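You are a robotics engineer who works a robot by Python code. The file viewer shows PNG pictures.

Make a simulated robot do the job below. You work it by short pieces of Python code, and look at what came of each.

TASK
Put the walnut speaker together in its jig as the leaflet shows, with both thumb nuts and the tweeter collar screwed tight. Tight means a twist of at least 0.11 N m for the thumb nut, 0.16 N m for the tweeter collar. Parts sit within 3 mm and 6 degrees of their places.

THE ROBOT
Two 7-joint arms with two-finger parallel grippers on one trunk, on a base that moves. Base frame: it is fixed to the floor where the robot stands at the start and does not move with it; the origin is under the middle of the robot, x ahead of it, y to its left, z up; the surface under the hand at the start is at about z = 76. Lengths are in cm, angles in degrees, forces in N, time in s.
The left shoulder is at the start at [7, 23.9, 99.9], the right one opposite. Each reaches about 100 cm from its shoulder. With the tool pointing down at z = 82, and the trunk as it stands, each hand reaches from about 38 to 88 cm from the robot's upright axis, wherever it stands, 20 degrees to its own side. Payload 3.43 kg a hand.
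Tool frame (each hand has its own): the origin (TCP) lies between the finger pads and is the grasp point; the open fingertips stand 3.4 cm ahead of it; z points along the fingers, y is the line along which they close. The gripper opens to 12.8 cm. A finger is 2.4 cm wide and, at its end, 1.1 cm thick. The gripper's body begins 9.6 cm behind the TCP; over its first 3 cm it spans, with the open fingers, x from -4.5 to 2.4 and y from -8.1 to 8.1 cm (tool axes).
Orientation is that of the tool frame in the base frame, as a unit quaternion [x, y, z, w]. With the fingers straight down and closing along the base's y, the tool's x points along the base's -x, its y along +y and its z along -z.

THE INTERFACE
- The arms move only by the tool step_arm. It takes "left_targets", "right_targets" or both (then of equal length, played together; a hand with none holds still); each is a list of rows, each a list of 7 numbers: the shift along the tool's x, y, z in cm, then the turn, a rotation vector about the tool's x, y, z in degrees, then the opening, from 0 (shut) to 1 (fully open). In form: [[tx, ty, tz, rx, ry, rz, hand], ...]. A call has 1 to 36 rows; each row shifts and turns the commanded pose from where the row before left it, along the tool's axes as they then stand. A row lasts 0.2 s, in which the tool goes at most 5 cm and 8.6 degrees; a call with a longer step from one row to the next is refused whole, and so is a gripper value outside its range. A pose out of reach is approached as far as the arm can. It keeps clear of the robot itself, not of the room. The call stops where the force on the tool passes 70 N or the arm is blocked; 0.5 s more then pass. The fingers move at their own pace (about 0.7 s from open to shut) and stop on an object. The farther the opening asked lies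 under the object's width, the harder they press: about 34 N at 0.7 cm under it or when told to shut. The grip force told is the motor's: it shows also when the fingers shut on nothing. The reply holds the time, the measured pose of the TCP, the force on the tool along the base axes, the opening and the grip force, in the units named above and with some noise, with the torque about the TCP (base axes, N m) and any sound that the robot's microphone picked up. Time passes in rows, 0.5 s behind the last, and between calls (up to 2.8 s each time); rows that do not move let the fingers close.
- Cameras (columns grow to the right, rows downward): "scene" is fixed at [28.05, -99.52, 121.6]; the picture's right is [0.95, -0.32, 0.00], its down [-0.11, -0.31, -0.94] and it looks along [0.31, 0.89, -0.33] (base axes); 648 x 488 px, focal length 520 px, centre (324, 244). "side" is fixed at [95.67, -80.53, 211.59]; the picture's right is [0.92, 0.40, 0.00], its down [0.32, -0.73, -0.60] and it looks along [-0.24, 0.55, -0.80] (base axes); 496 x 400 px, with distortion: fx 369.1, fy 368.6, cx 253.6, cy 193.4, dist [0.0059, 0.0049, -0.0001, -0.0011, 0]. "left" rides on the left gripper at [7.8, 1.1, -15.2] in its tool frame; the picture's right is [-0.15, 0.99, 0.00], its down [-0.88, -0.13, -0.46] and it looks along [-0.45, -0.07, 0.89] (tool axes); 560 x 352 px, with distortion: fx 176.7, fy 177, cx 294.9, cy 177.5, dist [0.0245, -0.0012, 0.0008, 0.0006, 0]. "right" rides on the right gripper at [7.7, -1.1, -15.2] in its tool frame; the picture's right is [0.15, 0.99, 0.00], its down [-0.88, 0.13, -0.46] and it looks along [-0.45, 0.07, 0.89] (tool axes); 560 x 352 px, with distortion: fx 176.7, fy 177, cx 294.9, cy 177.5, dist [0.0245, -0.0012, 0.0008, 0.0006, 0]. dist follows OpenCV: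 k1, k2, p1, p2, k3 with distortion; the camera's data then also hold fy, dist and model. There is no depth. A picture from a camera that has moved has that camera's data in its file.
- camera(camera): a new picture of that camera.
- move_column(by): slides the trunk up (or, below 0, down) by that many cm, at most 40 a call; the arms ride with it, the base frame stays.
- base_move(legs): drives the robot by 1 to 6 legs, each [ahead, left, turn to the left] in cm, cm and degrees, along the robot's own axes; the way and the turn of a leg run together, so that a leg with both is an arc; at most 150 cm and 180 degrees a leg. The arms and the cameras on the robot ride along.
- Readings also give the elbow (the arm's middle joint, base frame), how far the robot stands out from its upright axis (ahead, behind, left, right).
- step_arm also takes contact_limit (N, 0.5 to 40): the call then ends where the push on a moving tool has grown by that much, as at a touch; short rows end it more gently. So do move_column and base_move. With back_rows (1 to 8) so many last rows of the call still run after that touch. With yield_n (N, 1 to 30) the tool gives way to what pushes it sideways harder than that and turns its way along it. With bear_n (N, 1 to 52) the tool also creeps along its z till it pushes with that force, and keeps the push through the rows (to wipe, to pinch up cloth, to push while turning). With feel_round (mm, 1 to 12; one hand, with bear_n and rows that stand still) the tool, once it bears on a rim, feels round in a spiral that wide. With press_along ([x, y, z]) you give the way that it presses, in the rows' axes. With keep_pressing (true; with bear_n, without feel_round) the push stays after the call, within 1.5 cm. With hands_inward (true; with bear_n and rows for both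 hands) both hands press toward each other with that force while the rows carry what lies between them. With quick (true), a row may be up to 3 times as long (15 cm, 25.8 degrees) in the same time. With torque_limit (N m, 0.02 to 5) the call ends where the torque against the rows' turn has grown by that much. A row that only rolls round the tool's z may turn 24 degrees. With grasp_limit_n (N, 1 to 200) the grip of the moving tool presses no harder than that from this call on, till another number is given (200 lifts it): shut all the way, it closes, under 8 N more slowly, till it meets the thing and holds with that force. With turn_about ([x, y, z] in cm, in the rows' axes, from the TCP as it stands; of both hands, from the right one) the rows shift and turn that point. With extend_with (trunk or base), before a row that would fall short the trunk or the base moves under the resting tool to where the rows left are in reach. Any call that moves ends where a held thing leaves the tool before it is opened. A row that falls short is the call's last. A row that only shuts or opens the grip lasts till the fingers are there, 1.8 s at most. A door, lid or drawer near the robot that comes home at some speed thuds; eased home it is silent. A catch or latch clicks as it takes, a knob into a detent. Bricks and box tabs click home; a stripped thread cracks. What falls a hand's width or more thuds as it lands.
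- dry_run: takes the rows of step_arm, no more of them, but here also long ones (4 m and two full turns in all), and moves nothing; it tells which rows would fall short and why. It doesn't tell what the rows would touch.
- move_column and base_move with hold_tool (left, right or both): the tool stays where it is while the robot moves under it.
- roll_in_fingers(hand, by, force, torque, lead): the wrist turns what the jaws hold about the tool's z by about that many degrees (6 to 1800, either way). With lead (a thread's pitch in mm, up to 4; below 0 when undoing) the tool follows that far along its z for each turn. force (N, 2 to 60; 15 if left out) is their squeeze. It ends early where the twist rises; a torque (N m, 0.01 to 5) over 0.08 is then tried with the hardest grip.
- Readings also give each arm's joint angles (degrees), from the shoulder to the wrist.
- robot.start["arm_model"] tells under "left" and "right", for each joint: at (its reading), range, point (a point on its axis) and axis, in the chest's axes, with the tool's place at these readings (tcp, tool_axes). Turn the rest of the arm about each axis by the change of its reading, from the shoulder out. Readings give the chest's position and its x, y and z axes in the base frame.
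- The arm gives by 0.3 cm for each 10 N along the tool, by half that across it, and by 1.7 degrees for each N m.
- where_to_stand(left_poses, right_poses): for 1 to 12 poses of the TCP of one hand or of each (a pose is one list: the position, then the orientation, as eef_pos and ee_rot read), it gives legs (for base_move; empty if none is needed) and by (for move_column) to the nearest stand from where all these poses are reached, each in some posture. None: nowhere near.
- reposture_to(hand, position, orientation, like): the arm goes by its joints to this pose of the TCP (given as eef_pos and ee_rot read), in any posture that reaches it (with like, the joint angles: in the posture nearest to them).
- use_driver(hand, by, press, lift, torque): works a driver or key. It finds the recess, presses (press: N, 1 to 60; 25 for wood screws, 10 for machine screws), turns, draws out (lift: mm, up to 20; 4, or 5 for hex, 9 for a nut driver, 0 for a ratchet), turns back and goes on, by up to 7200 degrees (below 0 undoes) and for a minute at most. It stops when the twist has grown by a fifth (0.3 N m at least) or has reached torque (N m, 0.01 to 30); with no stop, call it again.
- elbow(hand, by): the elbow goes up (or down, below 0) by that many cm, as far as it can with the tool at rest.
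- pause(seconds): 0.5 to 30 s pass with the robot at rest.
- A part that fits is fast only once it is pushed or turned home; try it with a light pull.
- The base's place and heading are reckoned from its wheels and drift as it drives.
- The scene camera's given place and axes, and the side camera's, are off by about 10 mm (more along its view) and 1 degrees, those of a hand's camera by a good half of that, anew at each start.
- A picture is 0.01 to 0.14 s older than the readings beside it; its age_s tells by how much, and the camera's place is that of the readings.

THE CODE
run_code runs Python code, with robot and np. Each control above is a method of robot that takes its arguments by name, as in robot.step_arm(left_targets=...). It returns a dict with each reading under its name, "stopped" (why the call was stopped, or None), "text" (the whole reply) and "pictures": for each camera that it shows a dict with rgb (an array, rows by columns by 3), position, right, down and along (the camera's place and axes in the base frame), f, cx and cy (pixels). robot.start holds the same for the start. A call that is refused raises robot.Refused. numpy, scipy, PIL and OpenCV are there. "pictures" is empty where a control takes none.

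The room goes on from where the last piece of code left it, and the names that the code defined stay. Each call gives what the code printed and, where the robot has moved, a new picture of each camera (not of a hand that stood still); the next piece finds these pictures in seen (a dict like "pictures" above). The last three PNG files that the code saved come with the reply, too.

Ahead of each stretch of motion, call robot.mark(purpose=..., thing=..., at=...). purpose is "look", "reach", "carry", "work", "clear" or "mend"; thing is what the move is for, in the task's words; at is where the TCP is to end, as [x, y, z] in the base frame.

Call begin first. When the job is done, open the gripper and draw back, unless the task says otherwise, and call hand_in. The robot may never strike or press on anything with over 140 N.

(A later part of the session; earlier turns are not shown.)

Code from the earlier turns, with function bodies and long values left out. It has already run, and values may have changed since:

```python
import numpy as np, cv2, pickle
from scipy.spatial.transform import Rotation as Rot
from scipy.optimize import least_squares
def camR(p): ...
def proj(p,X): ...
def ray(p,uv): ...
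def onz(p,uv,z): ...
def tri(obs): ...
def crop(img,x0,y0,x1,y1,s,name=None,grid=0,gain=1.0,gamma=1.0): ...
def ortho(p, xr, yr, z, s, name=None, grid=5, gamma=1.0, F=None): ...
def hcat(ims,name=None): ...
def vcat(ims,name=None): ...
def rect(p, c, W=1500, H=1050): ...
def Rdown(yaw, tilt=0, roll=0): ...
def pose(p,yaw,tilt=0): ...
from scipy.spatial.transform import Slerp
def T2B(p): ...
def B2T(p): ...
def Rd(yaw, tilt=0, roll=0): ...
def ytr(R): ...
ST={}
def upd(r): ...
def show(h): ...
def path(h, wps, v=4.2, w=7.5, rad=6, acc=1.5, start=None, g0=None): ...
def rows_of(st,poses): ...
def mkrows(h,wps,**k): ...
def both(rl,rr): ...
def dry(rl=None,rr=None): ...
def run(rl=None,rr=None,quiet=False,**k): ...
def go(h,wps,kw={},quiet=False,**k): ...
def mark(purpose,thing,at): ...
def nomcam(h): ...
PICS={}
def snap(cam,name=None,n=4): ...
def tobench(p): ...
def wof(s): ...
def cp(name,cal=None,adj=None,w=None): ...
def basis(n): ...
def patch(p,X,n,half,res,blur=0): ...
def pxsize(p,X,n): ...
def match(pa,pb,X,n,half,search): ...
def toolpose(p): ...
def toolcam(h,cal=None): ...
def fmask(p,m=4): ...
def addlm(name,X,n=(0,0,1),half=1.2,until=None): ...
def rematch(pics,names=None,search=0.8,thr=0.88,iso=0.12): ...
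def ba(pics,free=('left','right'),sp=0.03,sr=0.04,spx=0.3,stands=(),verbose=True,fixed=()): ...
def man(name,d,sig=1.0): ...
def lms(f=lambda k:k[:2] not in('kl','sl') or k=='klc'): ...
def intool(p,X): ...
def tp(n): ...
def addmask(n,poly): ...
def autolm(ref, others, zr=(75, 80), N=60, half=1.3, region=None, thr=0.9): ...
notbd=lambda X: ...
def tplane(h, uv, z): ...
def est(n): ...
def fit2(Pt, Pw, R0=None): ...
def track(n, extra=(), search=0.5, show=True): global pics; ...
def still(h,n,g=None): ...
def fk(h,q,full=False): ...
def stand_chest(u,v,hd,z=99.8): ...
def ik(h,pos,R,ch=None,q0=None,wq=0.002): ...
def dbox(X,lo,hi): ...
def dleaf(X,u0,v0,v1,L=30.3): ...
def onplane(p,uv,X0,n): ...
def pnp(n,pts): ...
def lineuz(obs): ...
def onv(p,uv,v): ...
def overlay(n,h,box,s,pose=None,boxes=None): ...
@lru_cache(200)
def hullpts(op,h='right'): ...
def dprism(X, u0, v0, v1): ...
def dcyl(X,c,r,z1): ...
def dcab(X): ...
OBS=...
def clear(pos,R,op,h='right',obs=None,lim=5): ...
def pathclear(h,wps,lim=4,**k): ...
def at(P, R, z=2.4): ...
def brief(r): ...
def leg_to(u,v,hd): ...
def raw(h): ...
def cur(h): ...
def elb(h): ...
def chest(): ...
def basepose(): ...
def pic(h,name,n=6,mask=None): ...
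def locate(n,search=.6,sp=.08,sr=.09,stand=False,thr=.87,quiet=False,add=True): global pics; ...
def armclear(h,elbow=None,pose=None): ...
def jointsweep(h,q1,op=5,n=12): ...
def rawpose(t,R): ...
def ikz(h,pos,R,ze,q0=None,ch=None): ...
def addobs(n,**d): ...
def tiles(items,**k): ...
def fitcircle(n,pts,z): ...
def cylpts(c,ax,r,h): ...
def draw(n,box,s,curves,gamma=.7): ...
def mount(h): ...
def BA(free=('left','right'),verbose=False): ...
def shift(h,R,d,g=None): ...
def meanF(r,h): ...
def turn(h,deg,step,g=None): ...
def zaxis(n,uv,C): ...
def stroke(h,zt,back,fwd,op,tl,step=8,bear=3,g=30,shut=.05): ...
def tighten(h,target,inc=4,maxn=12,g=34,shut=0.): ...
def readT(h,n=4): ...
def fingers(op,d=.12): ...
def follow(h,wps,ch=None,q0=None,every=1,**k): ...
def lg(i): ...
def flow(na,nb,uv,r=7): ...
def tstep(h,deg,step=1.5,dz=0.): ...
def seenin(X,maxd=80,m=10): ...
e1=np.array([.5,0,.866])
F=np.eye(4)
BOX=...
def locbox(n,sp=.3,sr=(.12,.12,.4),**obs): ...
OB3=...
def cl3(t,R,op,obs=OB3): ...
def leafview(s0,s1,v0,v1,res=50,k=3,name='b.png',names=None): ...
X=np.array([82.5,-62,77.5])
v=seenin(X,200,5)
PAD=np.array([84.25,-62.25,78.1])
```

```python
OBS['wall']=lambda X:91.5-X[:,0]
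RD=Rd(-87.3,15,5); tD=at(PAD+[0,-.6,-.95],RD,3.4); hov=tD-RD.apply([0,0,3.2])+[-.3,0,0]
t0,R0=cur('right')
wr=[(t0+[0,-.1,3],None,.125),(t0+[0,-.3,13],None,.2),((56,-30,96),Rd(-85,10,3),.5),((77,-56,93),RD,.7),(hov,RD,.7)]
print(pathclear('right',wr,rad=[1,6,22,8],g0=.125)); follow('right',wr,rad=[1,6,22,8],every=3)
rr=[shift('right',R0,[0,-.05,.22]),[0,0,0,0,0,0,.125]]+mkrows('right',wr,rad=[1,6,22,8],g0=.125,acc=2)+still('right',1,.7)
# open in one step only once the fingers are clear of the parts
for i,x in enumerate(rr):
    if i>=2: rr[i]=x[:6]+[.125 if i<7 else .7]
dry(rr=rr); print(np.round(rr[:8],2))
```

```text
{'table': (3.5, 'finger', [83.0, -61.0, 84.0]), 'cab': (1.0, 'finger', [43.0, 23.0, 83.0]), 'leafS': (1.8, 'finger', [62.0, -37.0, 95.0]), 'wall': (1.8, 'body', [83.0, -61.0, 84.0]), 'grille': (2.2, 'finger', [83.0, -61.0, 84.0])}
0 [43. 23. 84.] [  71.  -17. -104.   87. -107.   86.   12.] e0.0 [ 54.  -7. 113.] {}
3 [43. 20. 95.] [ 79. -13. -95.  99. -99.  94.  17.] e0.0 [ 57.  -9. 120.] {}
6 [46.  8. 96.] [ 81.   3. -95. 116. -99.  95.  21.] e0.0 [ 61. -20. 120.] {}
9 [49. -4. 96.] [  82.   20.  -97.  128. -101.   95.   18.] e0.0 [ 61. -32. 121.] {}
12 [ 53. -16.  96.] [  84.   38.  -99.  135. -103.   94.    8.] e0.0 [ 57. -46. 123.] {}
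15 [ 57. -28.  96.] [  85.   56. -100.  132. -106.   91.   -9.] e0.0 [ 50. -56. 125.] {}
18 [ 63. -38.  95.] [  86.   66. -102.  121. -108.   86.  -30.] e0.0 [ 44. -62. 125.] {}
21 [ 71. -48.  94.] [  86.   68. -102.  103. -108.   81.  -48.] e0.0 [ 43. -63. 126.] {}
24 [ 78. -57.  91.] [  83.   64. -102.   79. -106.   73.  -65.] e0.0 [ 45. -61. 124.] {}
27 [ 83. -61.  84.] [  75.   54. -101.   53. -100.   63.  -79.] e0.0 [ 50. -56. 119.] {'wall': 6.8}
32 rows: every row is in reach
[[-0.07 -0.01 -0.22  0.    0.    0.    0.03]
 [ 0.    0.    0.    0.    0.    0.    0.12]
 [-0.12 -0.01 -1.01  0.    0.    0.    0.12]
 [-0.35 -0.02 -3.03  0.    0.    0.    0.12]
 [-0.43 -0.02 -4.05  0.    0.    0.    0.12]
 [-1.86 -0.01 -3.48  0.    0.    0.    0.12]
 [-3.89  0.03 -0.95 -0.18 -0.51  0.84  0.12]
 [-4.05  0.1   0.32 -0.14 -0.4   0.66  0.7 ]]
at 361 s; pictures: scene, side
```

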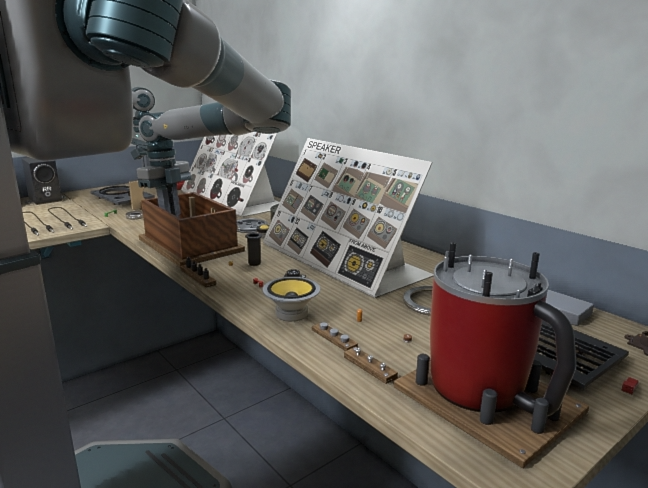

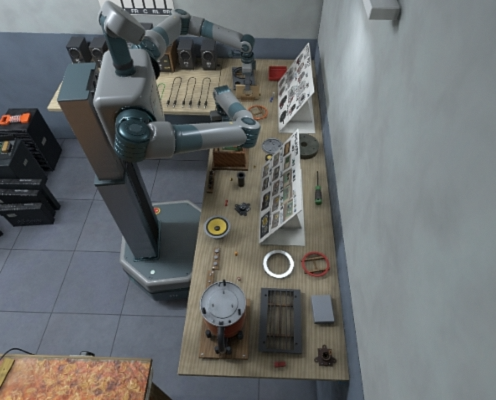

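```python
wr=[(t0+[0,-.1,3],None,.125),(t0+[0,-.3,13],None,.125),((54,-36,97),Rd(-85,10,3),.4),((77,-57,93),RD,.7),(hov,RD,.7)]
print(pathclear('right',wr,rad=[1,6,22,8],g0=.125))
rr=[shift('right',R0,[0,-.05,.22]),[0,0,0,0,0,0,.125]]+mkrows('right',wr,rad=[1,6,22,8],g0=.125,acc=2)+still('right',1,.7)
for i,x in enumerate(rr):
    if i>=2: rr[i]=x[:6]+[.125 if i<25 else .7]
dry(rr=rr)
mark('reach','damping pad',tD)
run(rr=rr)
pic('right','R62',8); crop(PICS['R62'],200,70,400,250,6,'b.png',grid=10,gamma=.8)
```

```text
{'table': (3.5, 'finger', [83.0, -61.0, 84.0]), 'cab': (1.0, 'finger', [43.0, 23.0, 83.0]), 'wall': (1.8, 'body', [83.0, -61.0, 84.0]), 'grille': (2.2, 'finger', [83.0, -61.0, 84.0])}
32 rows: every row is in reach
>> None ["right joints allow a turn about the tool's z of: [250.0, -90.0]"]
right p [ 83.29 -61.09  83.26] ytr [-87.13  14.73   4.96] open 8.95 gf 0.0 F [-0.1  0.5  0.4] T [-0.01  0.   -0.01] q [75.0, 54.3, -101.0, 54.2, -100.4, 62.9, -78.7] elb [ 50. -56. 120.]
at 368 s; pictures: scene, right, side, b.png
```

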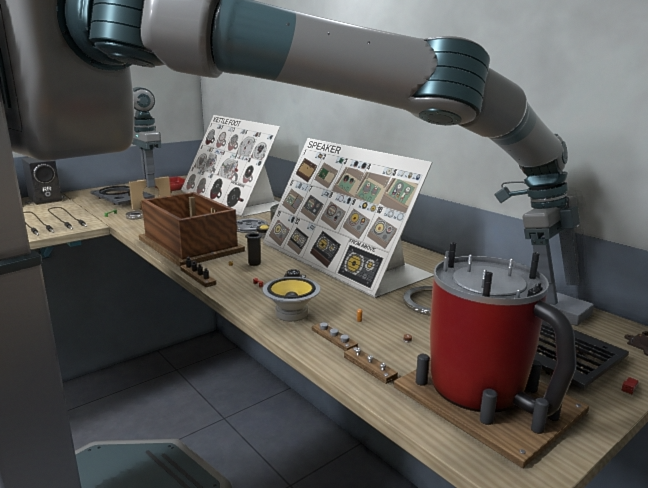

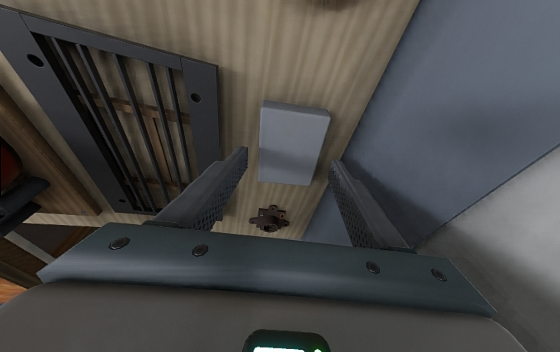

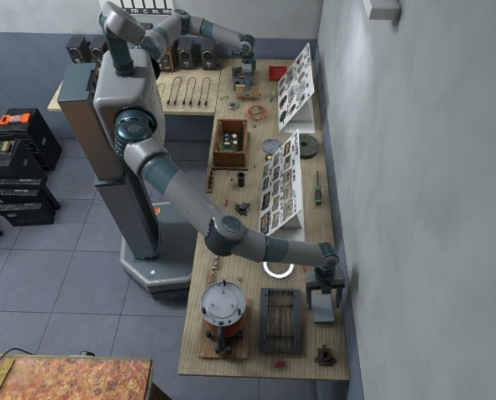

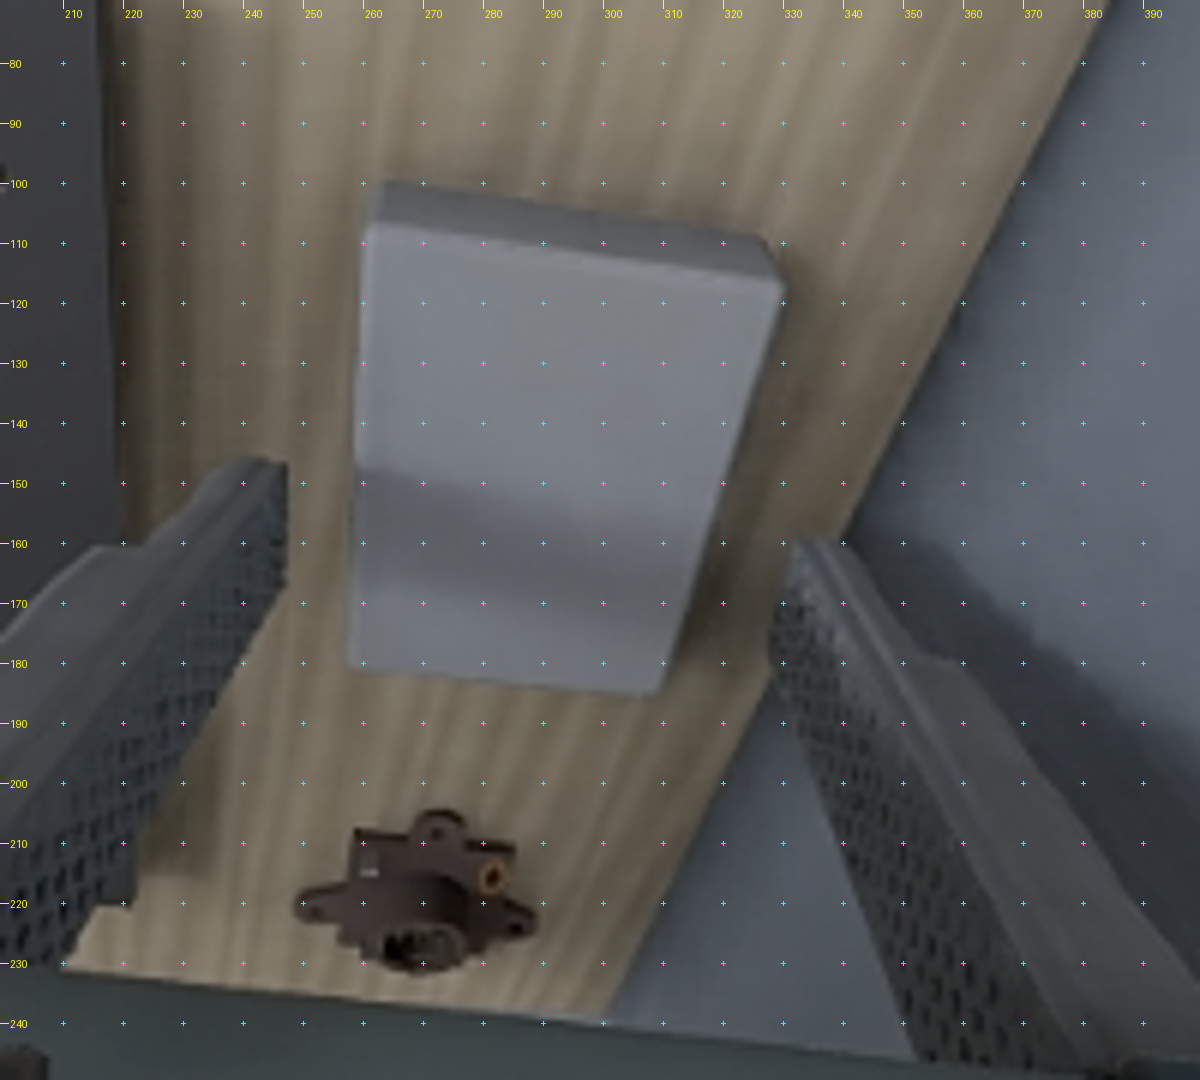

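```python
c=cp('R62'); t,R=est('R62'); Ut=[(260.2,106.3),(330.8,116.3),(309.6,185.6),(257.3,181)]
Pb=onz(c,[(263,99),(326.5,108.5)],75.96); print('bottom',Pb.round(2))
for z in(78.0,78.15,78.3):
    P=onz(c,Ut,z); print(z,P[:,:2].round(2).tolist(),P.mean(0).round(2),np.linalg.norm(P-np.roll(P,1,0),axis=1).round(2))
P=onz(c,Ut,78.15); ax=(P[0]+P[1]-P[2]-P[3]); yawP=np.degrees(np.arctan2(-ax[1],-ax[0])); print('yaw',yawP,'wall',onz(c,[(384,70),(340,159),(300,238)],75.96).round(2))
RD=Rd(yawP,15,5); tD=at(P.mean(0)+Rd(yawP).apply([.2,0,0])+[0,0,-1.0],RD,3.4); print(tD,t,clear(tD,RD,8.4))
```

```text
bottom [[ 80.2  -57.23  75.96]
 [ 87.16 -56.82  75.96]]
78.0 [[80.09, -57.24], [87.24, -56.81], [87.86, -66.91], [80.62, -67.27]] [ 83.95 -62.06  78.  ] [10.05  7.16 10.12  7.25]
78.15 [[80.1, -57.18], [87.19, -56.75], [87.8, -66.77], [80.62, -67.12]] [ 83.93 -61.96  78.15] [ 9.96  7.09 10.03  7.19]
78.3 [[80.11, -57.12], [87.13, -56.7], [87.74, -66.62], [80.62, -66.98]] [ 83.9  -61.85  78.3 ] [9.87 7.03 9.95 7.13]
yaw -86.755558614209 wall [[ 91.44 -52.17  75.96]
 [ 91.4  -63.08  75.96]
 [ 91.01 -84.77  75.96]]
[ 83.57  -60.897  80.422] [ 83.512 -61.153  83.215] {'wall': (1.5, 'body'), 'table': (0.4, 'finger'), 'grille': (1.9, 'finger')}
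at 368 s; pictures: none, as the robot has not moved
```

```python
tD=at(np.array([83.94,-62.03,77.15])+Rd(yawP).apply([.2,0,0]),RD,3.4)
rr=mkrows('right',[(tD+[0,.15,1.5],RD,.7),(tD,RD,.7)],start=(t,R),v=.9,acc=1,rad=.7); print(len(rr))
r=run(rr=rr,contact_limit=4)
r=run(rr=[[0,0,0,0,0,0,.45]]+still('right',2,.45),grasp_limit_n=18)
pic('right','R63',8); crop(PICS['R63'],220,85,370,225,8,'b.png',grid=10,gamma=.8)
```

```text
5
>> None ["right joints allow a turn about the tool's z of: [250.0, -90.0]"]
right p [ 83.44 -60.94  80.53] ytr [-87.13  14.73   4.96] open 8.95 gf 0.1 F [ 0.2 -0.3  0.3] T [-0.01  0.01  0.01] q [72.1, 52.2, -100.7, 50.5, -99.7, 60.4, -79.7] elb [ 50. -55. 118.]
>> None ["right joints allow a turn about the tool's z of: [250.0, -90.0]"]
right p [ 83.45 -60.95  80.5 ] ytr [-87.21  14.85   4.77] open 7.19 gf 15.5 F [-0.6  0.  -0.2] T [-0.01  0.02  0.03] q [72.1, 52.0, -100.7, 50.2, -99.6, 60.5, -79.9] elb [ 50. -55. 118.]
at 371 s; pictures: scene, right, side, b.png
```

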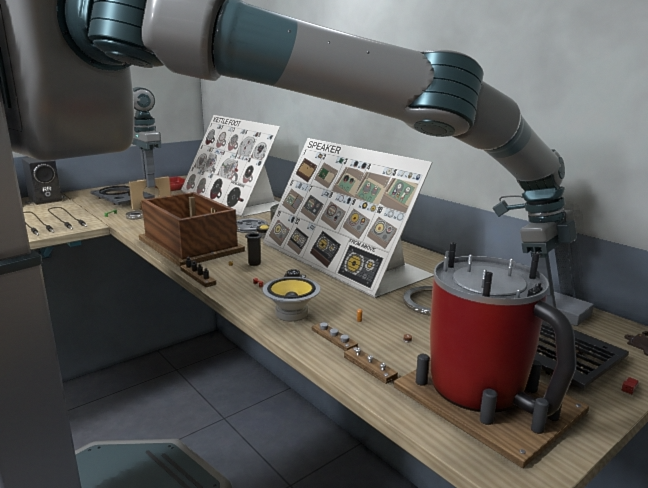

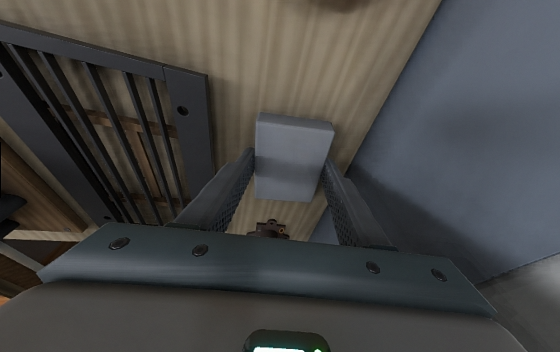

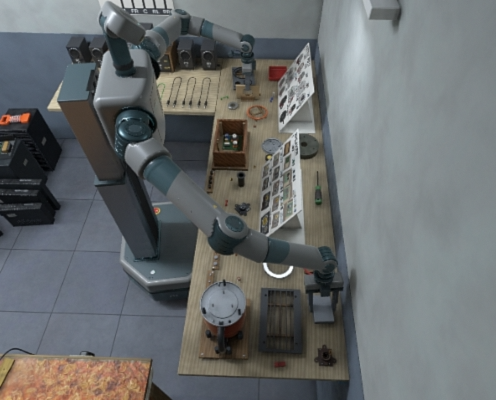

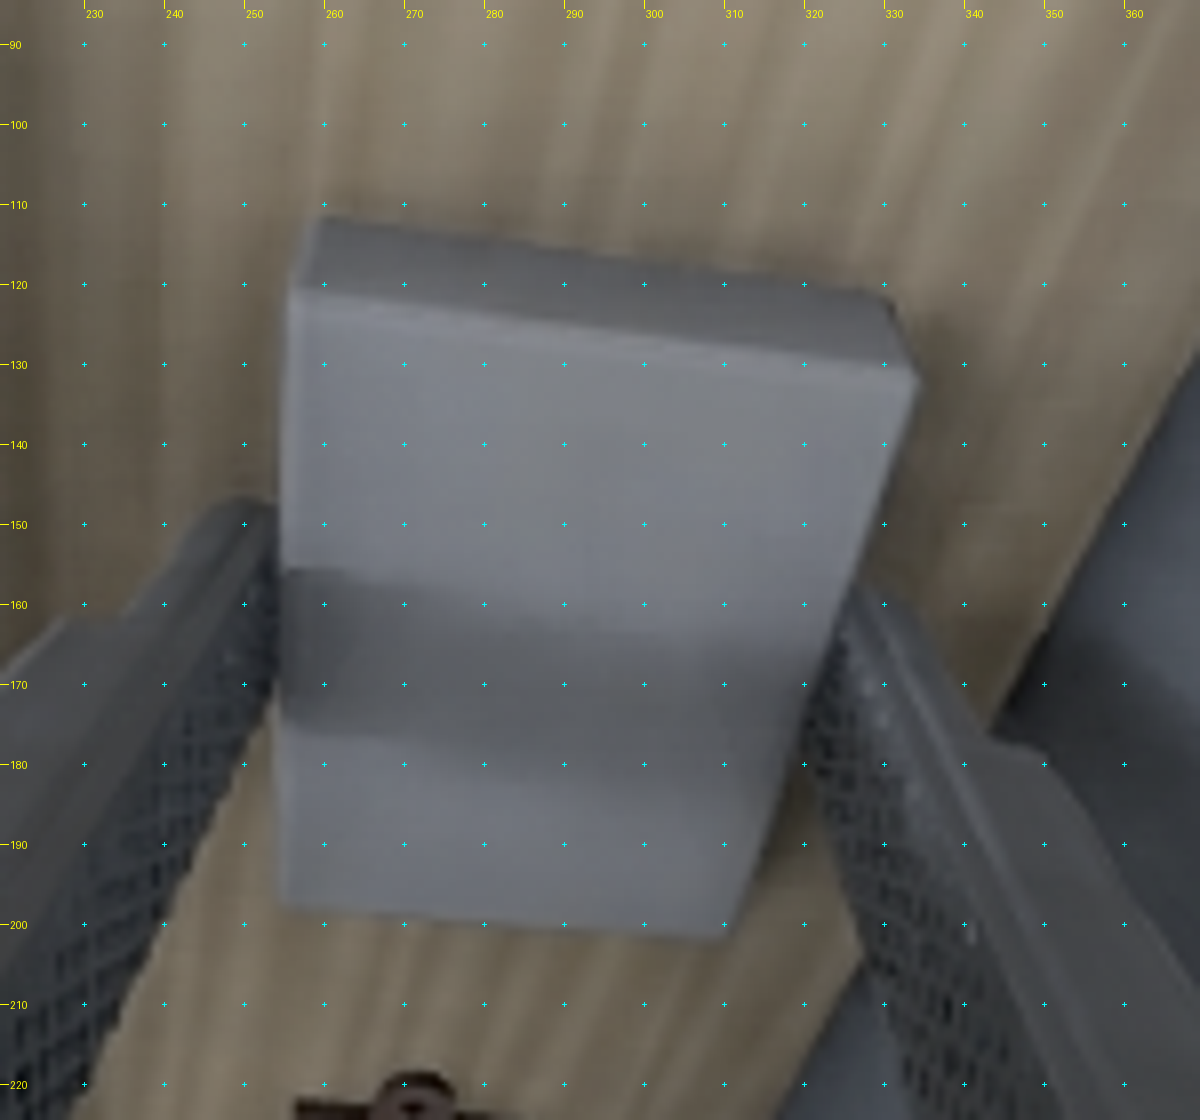

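```python
def pnp_tool(h,Pm,U,x0,prior=None):
    tc=toolcam(h)
    def f(x):
        e=(proj(tc,Rot.from_rotvec(x[3:],degrees=True).apply(Pm)+x[:3])-np.array(U,float)).ravel()/.4
        return e if prior is None else np.r_[e,prior(x)]
    s=least_squares(f,x0); return s.x,np.abs(s.fun[:2*len(U)]*.4).max()
def boxpts(lo,hi,d=.5):
    g=[np.linspace(a,b,max(2,int((b-a)/d)+1)) for a,b in zip(lo,hi)]
    G=np.stack(np.meshgrid(*g,indexing='ij'),-1); m=np.zeros(G.shape[:3],bool); m[[0,-1]]=1; m[:,[0,-1]]=1; m[:,:,[0,-1]]=1
    return G[m]
def heldclear(h,wps,P,lim=4,skip=(),**k):
    st,ps=path(h,wps,**k); out={}; prev=st[0]
    for q,Q,g in ps:
        for pp in((prev+q)/2,q):
            X=pp+Q.apply(P)
            for o,f in OBS.items():
                if o in skip: continue
                d=float(f(X).min())
                if d<min(lim,out.get(o,(99,))[0]): out[o]=(round(d,1),np.round(pp).tolist())
        prev=q
    return out
PM=np.array([[5.02,-3.58,0],[5.02,3.58,0],[-5.02,3.58,0],[-5.02,-3.58,0],[5.02,-3.5,2.05],[5.02,3.5,2.05]])
x,e=pnp_tool('right',PM,[(255.6,120.7),(334.7,131.2),(310.3,202.3),(254.2,198),(259,111),(330.5,121.3)],np.r_[0,0,2.4,0,-15,0]); print(x.round(2),e)
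padT=x; Rp=Rot.from_rotvec(x[3:],degrees=True); PP=Rp.apply(boxpts((-5,-3.6,0),(5,3.6,2.1)))+x[:3]
t0,R0=cur('right'); print('pad normal in bench',(R0*Rp).apply([0,0,-1]))
RC=Rd(-.4,14.85,0); tC=np.array([45.15+.12,13.3,85.3])-RC.apply(x[:3]); print(tC)
wr=[(t0+[-2.5,1.5,10],None,None),((55,-42,97),Rd(-55,14.85,2),None),((tC[0],tC[1]-1,97),RC,None),(tC,RC,None)]
print(pathclear('right',wr,rad=[6,22,5])); print(heldclear('right',wr,PP,rad=[6,22,5])); follow('right',wr,rad=[6,22,5],every=4)
```

```text
[-0.44  0.03  2.55  4.47 14.62  0.43] 0.4738681677918066
pad normal in bench [-0.005  0.004  1.   ]
[44.193 13.274 87.656]
{'wall': (1.8, 'body', [83.0, -61.0, 81.0]), 'table': (1.3, 'finger', [83.0, -61.0, 81.0]), 'grille': (3.2, 'finger', [83.0, -61.0, 81.0]), 'cab': (1.1, 'finger', [44.0, 13.0, 88.0])}
{'table': (0.7, [83.0, -61.0, 81.0]), 'grille': (3.2, [83.0, -60.0, 84.0]), 'cab': (1.3, [44.0, 13.0, 88.0])}
0 [ 83. -61.  82.] [  74.   53. -101.   52. -100.   62.  -79.] e0.0 [ 50. -55. 119.] {'wall': 6.9}
4 [ 74. -55.  92.] [  85.   69. -102.   92. -109.   75.  -66.] e0.0 [ 42. -63. 125.] {}
8 [ 61. -45.  95.] [  87.   77. -102.  125. -114.   83.  -58.] e0.0 [ 37. -66. 126.] {}
12 [ 53. -30.  97.] [  83.   62.  -99.  143. -115.   93.  -45.] e0.8 [ 47. -60. 124.] {}
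16 [ 49. -14.  97.] [  74.   32.  -89.  143. -113.  108.  -37.] e1.0 [ 58. -42. 117.] {}
20 [46.  2. 97.] [  75.    8.  -91.  132. -113.  110.  -40.] e0.0 [ 60. -24. 116.] {}
24 [44. 13. 89.] [  70.   -5. -100.  115. -123.  101.  -52.] e0.0 [ 57. -15. 112.] {}
25 [44. 13. 88.] [  69.   -5. -101.  113. -124.  100.  -52.] e0.0 [ 57. -15. 111.] {}
at 371 s; pictures: none, as the robot has not moved
```

```python
wr=[(t0+[-2.5,1.5,10],None,None),((58,-44,96),Rd(-62,14.85,2),None),((55,-12,96),Rd(-25,14.85,0),None),((tC[0],tC[1],96),RC,None),(tC,RC,None)]
k=dict(rad=[6,14,12,5])
print(pathclear('right',wr,**k)); print(heldclear('right',wr,PP,**k)); follow('right',wr,every=4,**k)
rr=mkrows('right',wr,acc=2,**k)+still('right',1); dry(rr=rr)
```

```text
{'wall': (1.8, 'body', [83.0, -61.0, 81.0]), 'table': (1.3, 'finger', [83.0, -61.0, 81.0]), 'grille': (3.2, 'finger', [83.0, -61.0, 81.0]), 'cab': (1.1, 'finger', [44.0, 13.0, 88.0])}
{'table': (0.7, [83.0, -61.0, 81.0]), 'grille': (3.2, [83.0, -60.0, 84.0]), 'cab': (1.3, [44.0, 13.0, 88.0])}
0 [ 83. -61.  82.] [  73.   53. -101.   52. -100.   62.  -79.] e0.0 [ 50. -55. 119.] {'wall': 6.9}
4 [ 74. -55.  92.] [  84.   69. -102.   92. -109.   76.  -65.] e0.0 [ 42. -63. 125.] {}
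8 [ 62. -44.  95.] [  86.   75. -102.  124. -114.   84.  -55.] e0.0 [ 38. -65. 126.] {}
12 [ 57. -29.  96.] [  86.   58. -102.  138. -115.   91.  -45.] e0.0 [ 49. -58. 125.] {}
16 [ 54. -13.  96.] [  85.   32. -101.  136. -113.   95.  -41.] e0.0 [ 59. -42. 123.] {}
20 [49.  3. 96.] [  84.    8. -100.  128. -111.   97.  -41.] e0.0 [ 61. -24. 122.] {}
24 [44. 13. 89.] [  78.   -7. -106.  114. -118.   92.  -47.] e0.0 [ 58. -13. 117.] {}
25 [44. 13. 88.] [  77.   -7. -107.  113. -120.   92.  -47.] e0.0 [ 58. -13. 116.] {}
28 rows: every row is in reach
at 371 s; pictures: scene, side
```

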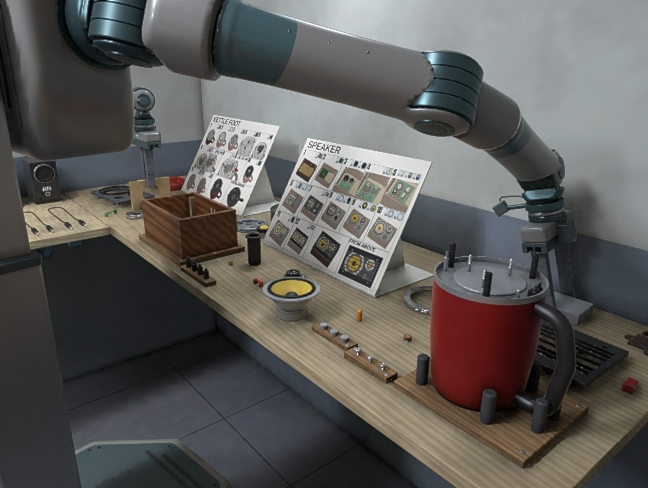

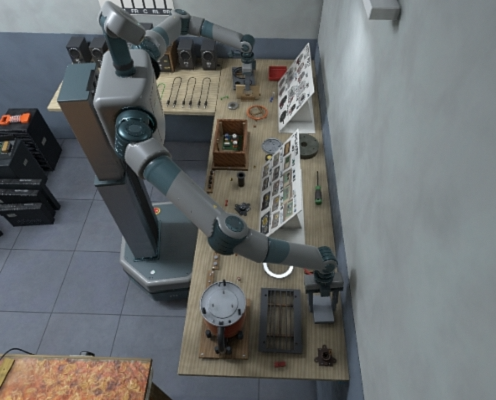

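```python
mark('carry','damping pad',tC-[0,0,6.4])
run(rr=rr)
pic('right','R64',8); c=cp('R64')
tiles([('R64',proj(c,BOX[k]+[.15,.02,0])) for k in ['NL','BT','boxNL','boxNLi','boxNRi','boxFRi','boxFR','rNL','rFL']],s=11,r=12,per=5,name='a.png')
crop(PICS['R64'],180,85,400,245,6,'b.png',grid=10,gamma=.7)
```

```text
>> None ["right joints allow a turn about the tool's z of: [230.0, -140.0]"]
right p [43.87 13.09 87.3 ] ytr [-0.25 14.79 -0.36] open 7.13 gf 15.8 F [-0.3 -0.3  0.7] T [ 0.01 -0.    0.01] q [77.1, -6.8, -107.7, 115.1, -119.4, 91.8, -45.7] elb [ 58. -13. 117.]
at 378 s; pictures: scene, right, side, a.png, b.png
```

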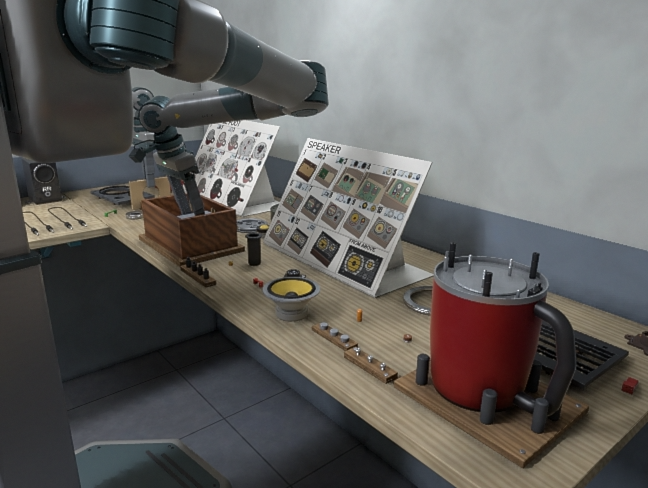

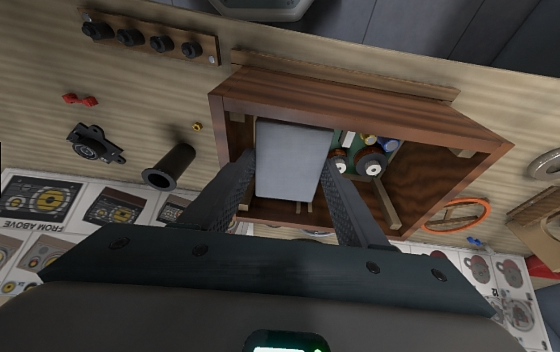

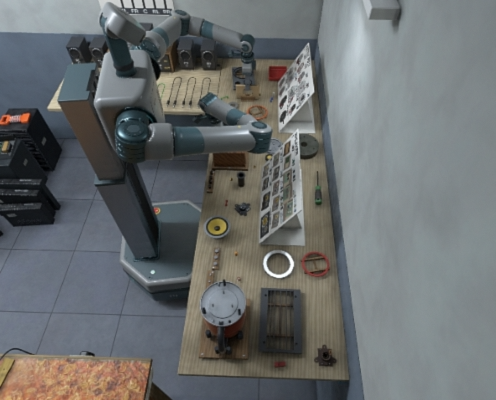

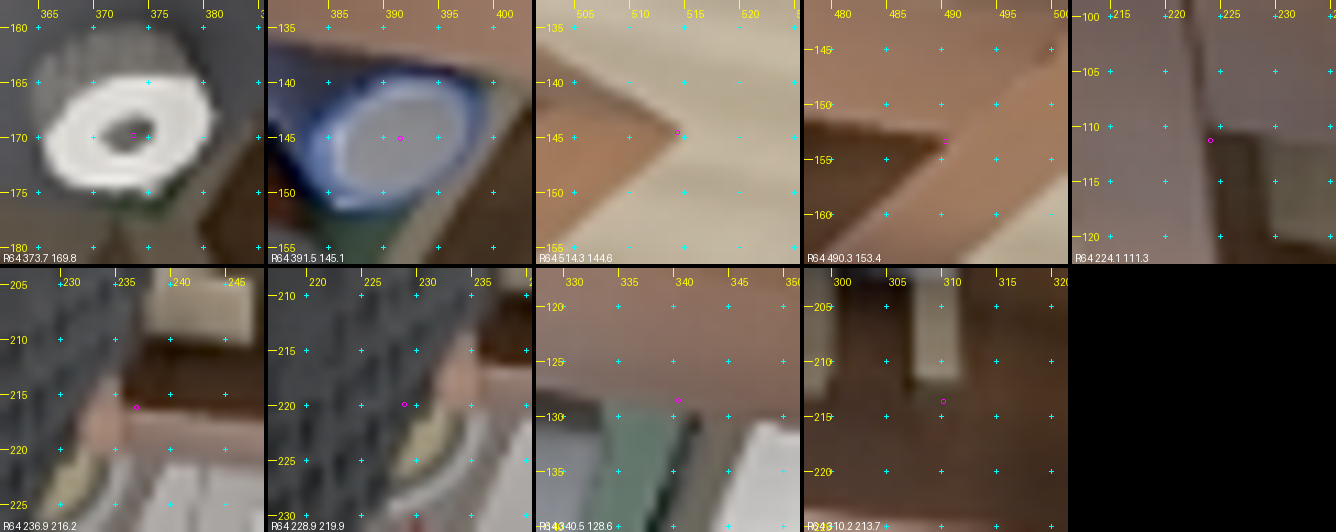

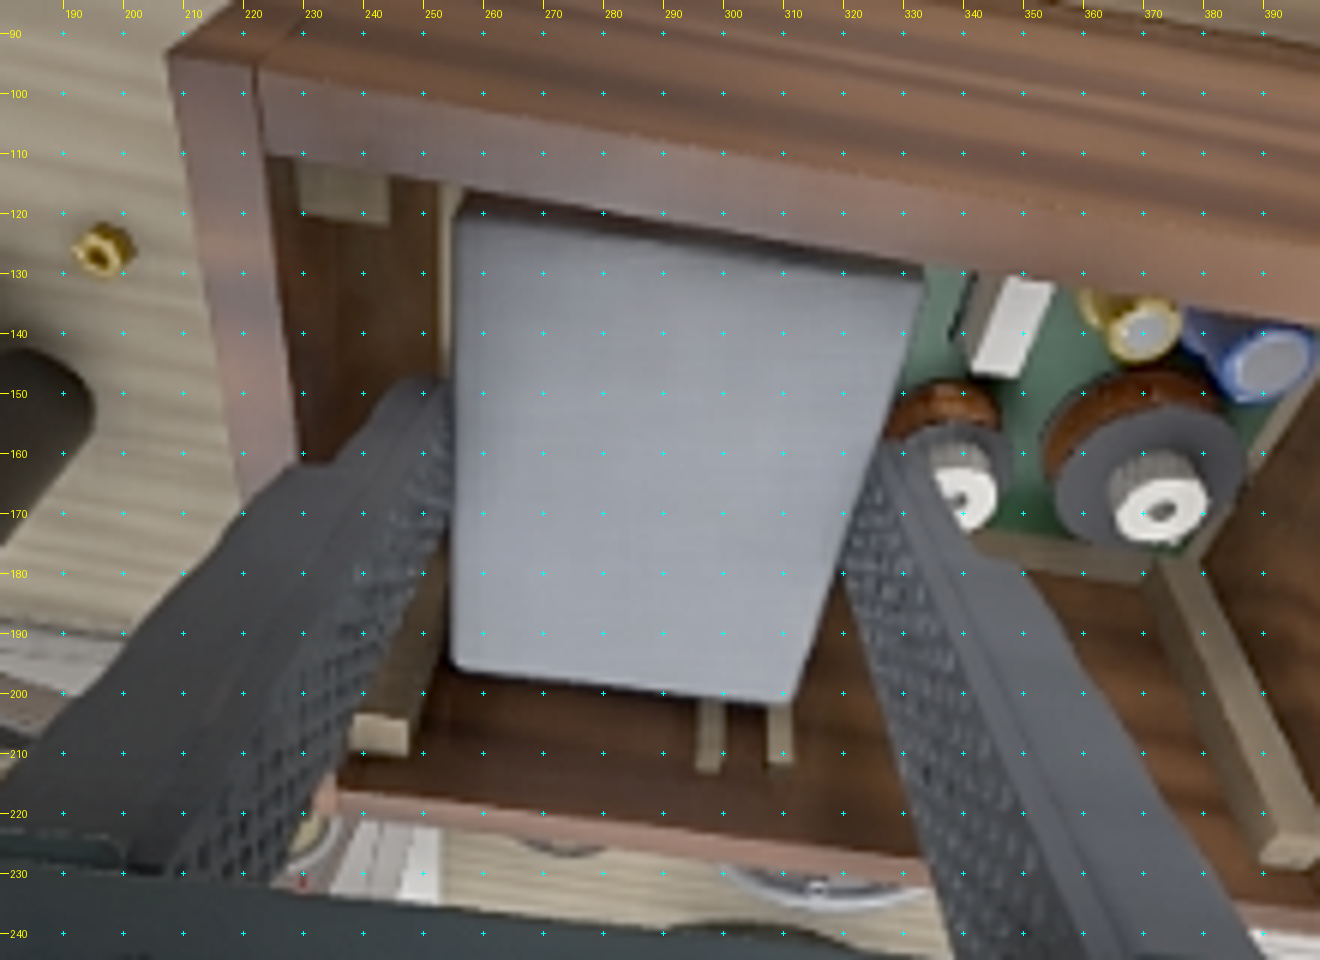

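```python
t,R=locbox('R64',NL=(373.1,169.6),BT=(391.4,145.3),boxNL=(515,144.5),boxNLi=(490.6,153.4),boxNRi=(223.5,110.3),boxFRi=(235.6,216.1))
x,e=pnp_tool('right',PM[:4],[(255.6,120.3),(333.6,131.2),(311.3,202.2),(254.6,196.4)],padT); print(x.round(2),e)
padT=x; Rp=Rot.from_rotvec(x[3:],degrees=True); print('pad centre',t+R.apply(x[:3]),'ytr',ytr(R*Rp))
print({k:BOX[k].round(2) for k in('boxNRi','boxFRi','boxNLi','boxFLi')})
print('finger step outer corner',tplane('right',[(228.5,161.7),(236.5,161.3)],.3).round(2),'tip',tplane('right',[(245,147.5),(254.5,148)],3.4).round(2))
```

```text
R64 adj [-0.06 -0.02 -0.05  0.03  0.03  0.21] res {'NL': [0.3, 0.2], 'BT': [0.0, -0.3], 'boxNL': [-0.2, 0.1], 'boxNLi': [0.1, 0.0], 'boxNRi': [-0.3, -0.1], 'boxFRi': [0.4, -0.0]} tool [43.857 12.996 87.36 ] [ 0.13  14.95  -0.213]
[-0.5   0.01  2.86  2.08 14.18 -0.04] 0.44866397071561437
pad centre [45.082 13.003 84.724] ytr [-0.142  0.772 -2.266]
{'boxNRi': array([38.61,  7.57, 87.06]), 'boxFRi': array([51.49,  7.59, 87.13]), 'boxNLi': array([38.72, 28.54, 87.13]), 'boxFLi': array([51.67, 28.45, 87.12])}
finger step outer corner [[ 0.55 -5.56  0.3 ]
 [ 0.69 -4.85  0.3 ]] tip [[ 1.03 -4.85  3.4 ]
 [ 1.12 -3.85  3.4 ]]
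at 378 s; pictures: none, as the robot has not moved
```

```python
RC=Rd(-.2,14.5,-2); Pc=np.array([45.12,13.32,79.9]); t1=Pc-RC.apply(x[:3]); print(t1,ytr(RC*Rp))
mid=np.array([t1[0],t1[1],t[2]-.6])
rr=mkrows('right',[(mid,RC,None),(t1,RC,None)],start=(t,R),v=1.6,rad=.3,acc=1)
run(rr=rr,contact_limit=4)
if not ST['stopped']: run(rr=[shift('right',RC,[0,0,-.25])]*5,contact_limit=2.5)
pic('right','R65',8); c=cp('R65')
tiles([('R65',proj(c,BOX[k]+[.06,.02,0])) for k in ['NL','boxNL','boxNLi','boxNRi']],s=11,r=12,per=5,name='a.png')
crop(PICS['R65'],160,85,400,245,6,'b.png',grid=10,gamma=.7)
```

```text
[43.916 13.41  82.544] [-0.91   0.337 -3.998]
>> None ["right joints allow a turn about the tool's z of: [240.0, -140.0]"]
right p [43.8  13.5  82.53] ytr [-0.45 14.42 -1.68] open 7.13 gf 15.9 F [-0.1  0.6 -0.1] T [ 0.01  0.02 -0.01] q [73.3, -8.0, -111.8, 109.5, -122.4, 89.1, -47.1] elb [ 57. -13. 113.]
>> stopped in row 5 (right hand): the force on the tool changed by as much as was asked; the commanded pose now lies on the row's line, as far along as the tool got ["right joints allow a turn about the tool's z of: [240.0, -140.0]", "stopped in row 5 (right hand): the force on the tool changed by as much as was asked; the commanded pose now lies on the row's line, as far along as the tool got"]
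right p [43.82 13.56 81.89] ytr [-0.56 14.43 -1.66] open 7.13 gf 16.4 F [0.3 0.4 0. ] T [ 0.01 -0.02  0.  ] q [72.9, -8.1, -112.4, 108.8, -122.9, 88.7, -47.2] elb [ 57. -13. 114.]
at 382 s; pictures: scene, right, side, a.png, b.png
```

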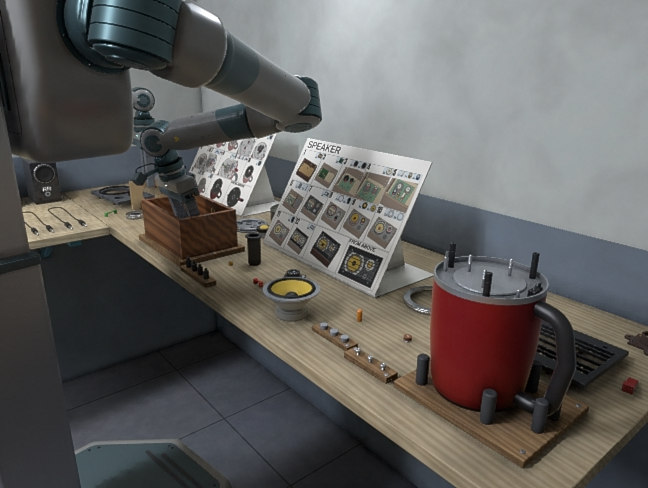

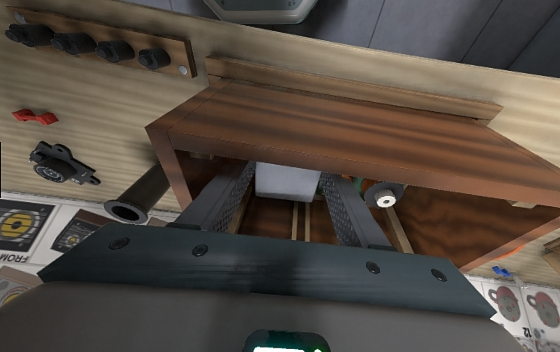

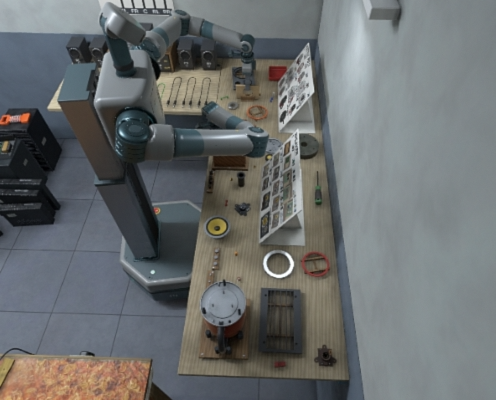

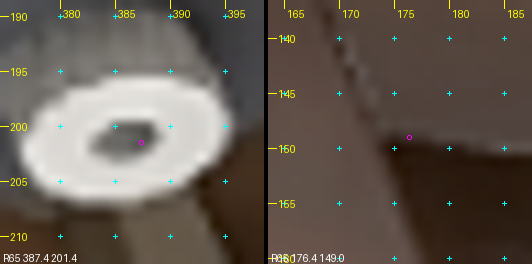

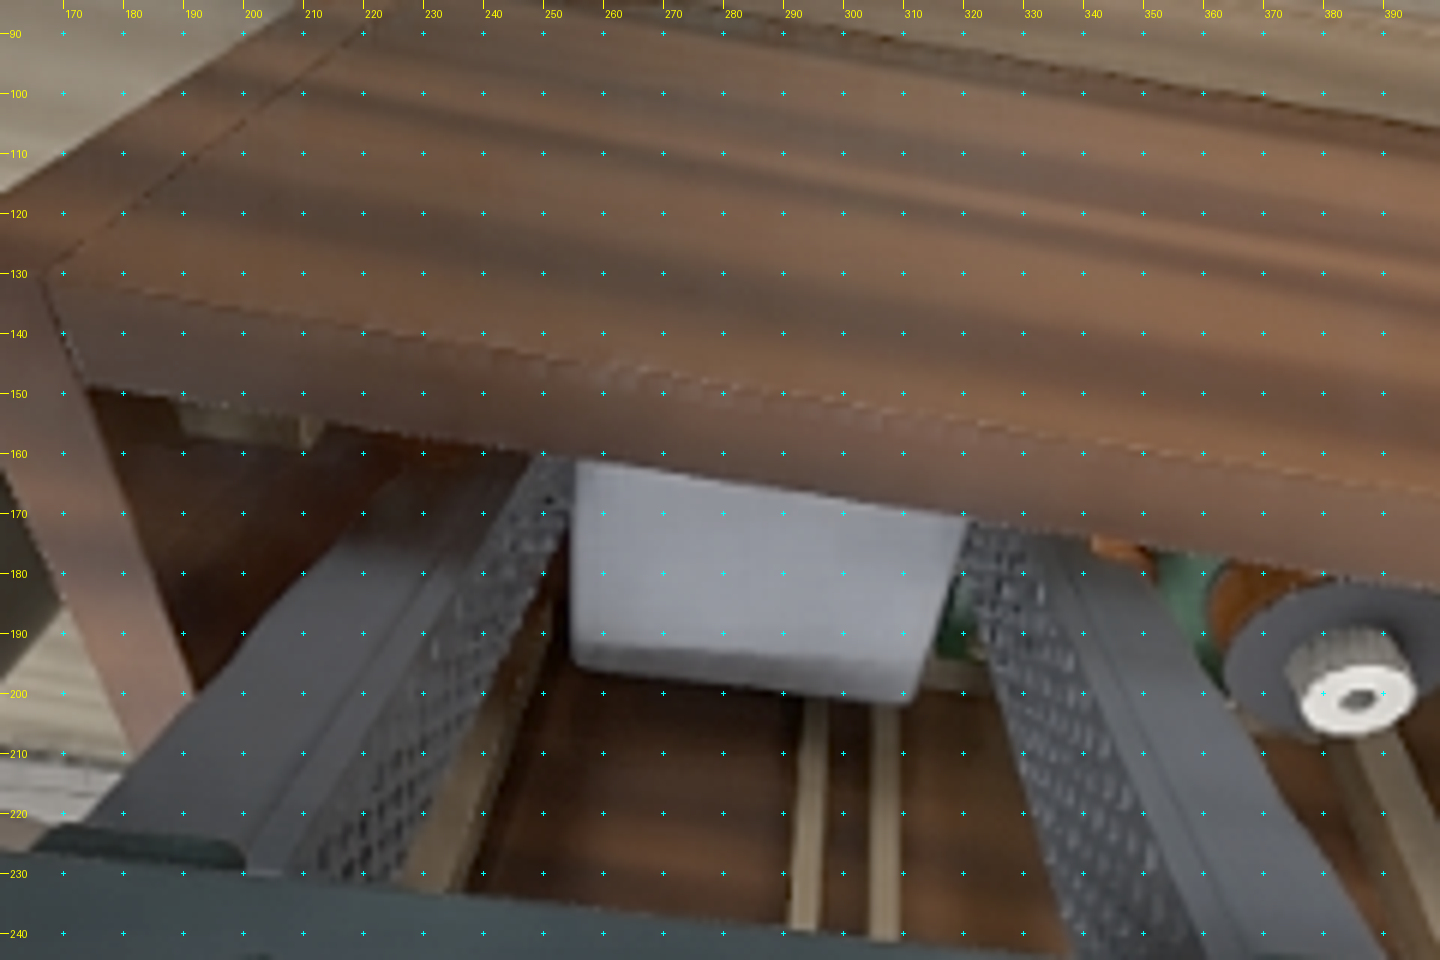

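```python
t,R=locbox('R65',sp=.12,sr=(.1,.1,.2),NL=(385.8,201),boxNRi=(173.6,148.6))
Pc=t+R.apply(padT[:3]); print('pad',Pc)
OB4={k:v for k,v in OB3.items() if k!='sock'}
OB4['board']=lambda X:dbox(X,(40.6,17.4,76),(49.8,27.2,77.92))
OB4['rails']=lambda X:np.minimum(dbox(X,(38.6,14.9,76),(39.4,17,86)),dbox(X,(50.9,14.8,76),(51.7,16.9,86)))
def padbox(vc): return lambda X:dbox(X,(40.1,vc-3.58,76),(50.15,vc+3.58,78.9))
def fing1(op,s): P=fingers(op); return P[np.sign(P[:,1])==s]
def chk(t,R,op,vc): 
    o={k:v for k,v in cl3(t,R,op,OB4).items() if v<.8}; o['Rfinger-pad']=round(float(padbox(vc)(t+R.apply(fing1(op,-1))).min()),2); o['Lfinger-pad']=round(float(padbox(vc)(t+R.apply(fing1(op,1))).min()),2); return o
op=7.6*1.01+.17; print(chk(t,R,op,Pc[1]))
piv=np.array([0,op/2,3.4]); Pw=t+R.apply(piv); print('left tip',Pw)
R2=Rd(-.4,14.4,-12); Pw2=np.array([Pw[0]-.2,Pw[1]-.05,78.52]); t2=Pw2-R2.apply(piv)
for s in(.33,.66,1):
    Rs=Slerp([0,1],Rot.concatenate([R,R2]))(s); ts=Pw+(Pw2-Pw)*s-Rs.apply(piv); print(s,chk(ts,Rs,op,Pc[1]))
op3=6.1*1.01+.17; piv3=np.array([0,op3/2,3.4]); print('closed',t2+R2.apply(piv3),chk(t2,R2,op3,Pc[1]-.55))
Pw3=np.array([Pw2[0],14.98,78.52]); t3=Pw3-R2.apply(piv3); print(t2,t3,chk(t3,R2,op3,11.4))
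```

```text
R65 adj [-0.07  0.12  0.02  0.04 -0.01  0.01] res {'NL': [0.1, 0.1], 'boxNRi': [0.0, -0.1]} tool [43.873 13.487 81.952] [-0.413 14.615 -1.707]
pad [45.083 13.408 79.31 ]
{'walls': 0.35, 'scoil': 0.22, 'nuts': 0.75, 'board': 0.3, 'Rfinger-pad': 0.35, 'Lfinger-pad': 0.3}
left tip [44.788 17.301 78.55 ]
0.33 {'walls': 0.55, 'scoil': 0.27, 'board': 0.22, 'Rfinger-pad': 0.35, 'Lfinger-pad': 0.29}
0.66 {'walls': 0.78, 'scoil': 0.32, 'res': 0.73, 'board': 0.15, 'Rfinger-pad': 0.55, 'Lfinger-pad': 0.27}
1 {'scoil': 0.36, 'res': 0.61, 'board': 0.08, 'Rfinger-pad': 0.93, 'Lfinger-pad': 0.26}
closed [44.544 16.51  78.673] {'board': 0.23, 'Rfinger-pad': 0.75, 'Lfinger-pad': 0.07}
[43.536 14.128 82.531] [43.581 12.598 82.379] {'walls': 0.16, 'Rfinger-pad': 0.6, 'Lfinger-pad': -0.01}
at 382 s; pictures: none, as the robot has not moved
```

```python
g3=5.6/12.8; op3=5.6*1.01+.17; piv3=np.array([0,op3/2,3.4])
Pw2=np.array([Pw[0]-.15,Pw[1]-.05,78.58]); poses=[]
for s in(.5,1):
    Rs=Slerp([0,1],Rot.concatenate([R,R2]))(s); poses.append((Pw+(Pw2-Pw)*s-Rs.apply(piv),Rs,.594))
t2=poses[-1][0]; Pw3=np.array([Pw2[0],15.2,78.5]); t3=Pw3-R2.apply(piv3); print(chk(t3,R2,op3,11.62))
mark('work','damping pad',t3)
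rr=[[0,0,0,0,0,0,.594]]+rows_of((t,R),poses)+still('right',2,.594)+[[0,0,0,0,0,0,g3]]
run(rr=rr,contact_limit=5)
if not ST['stopped']:
    run(rr=[shift('right',R2,(t3-t2)/4)]*4+still('right',1),contact_limit=5)
pic('right','R66',8); c=cp('R66')
tiles([('R66',proj(c,BOX[k]+[.06,-.1,0])) for k in ['NL','NR','boxNL','boxNLi','boxNRi','boxFRi']],s=11,r=12,per=5,name='a.png')
crop(PICS['R66'],160,85,400,245,6,'b.png',grid=10,gamma=.7)
```

```text
{'Rfinger-pad': 0.47, 'Lfinger-pad': -0.01}
>> None ["right joints allow a turn about the tool's z of: [230.0, -120.0]"]
right p [43.39 14.1  82.46] ytr [ -0.52  14.24 -12.45] open 5.6 gf 0.1 F [-0.1  0.6  0.3] T [ 0.02 -0.02  0.01] q [73.3, -14.0, -111.6, 100.5, -112.9, 95.1, -49.7] elb [ 55.  -9. 114.]
>> stopped in row 4 (right hand): the force on the tool changed by as much as was asked; the commanded pose now lies on the row's line, as far along as the tool got ["right joints allow a turn about the tool's z of: [230.0, -130.0]", "stopped in row 4 (right hand): the force on the tool changed by as much as was asked; the commanded pose now lies on the row's line, as far along as the tool got"]
right p [43.49 13.84 82.42] ytr [ -0.72  14.36 -11.85] open 5.63 gf 0.3 F [1.2 0.5 0. ] T [ 0.07 -0.03 -0.02] q [73.3, -13.5, -111.8, 101.2, -113.5, 94.8, -49.2] elb [ 55.  -9. 114.]
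at 385 s; pictures: scene, right, side, a.png, b.png
```

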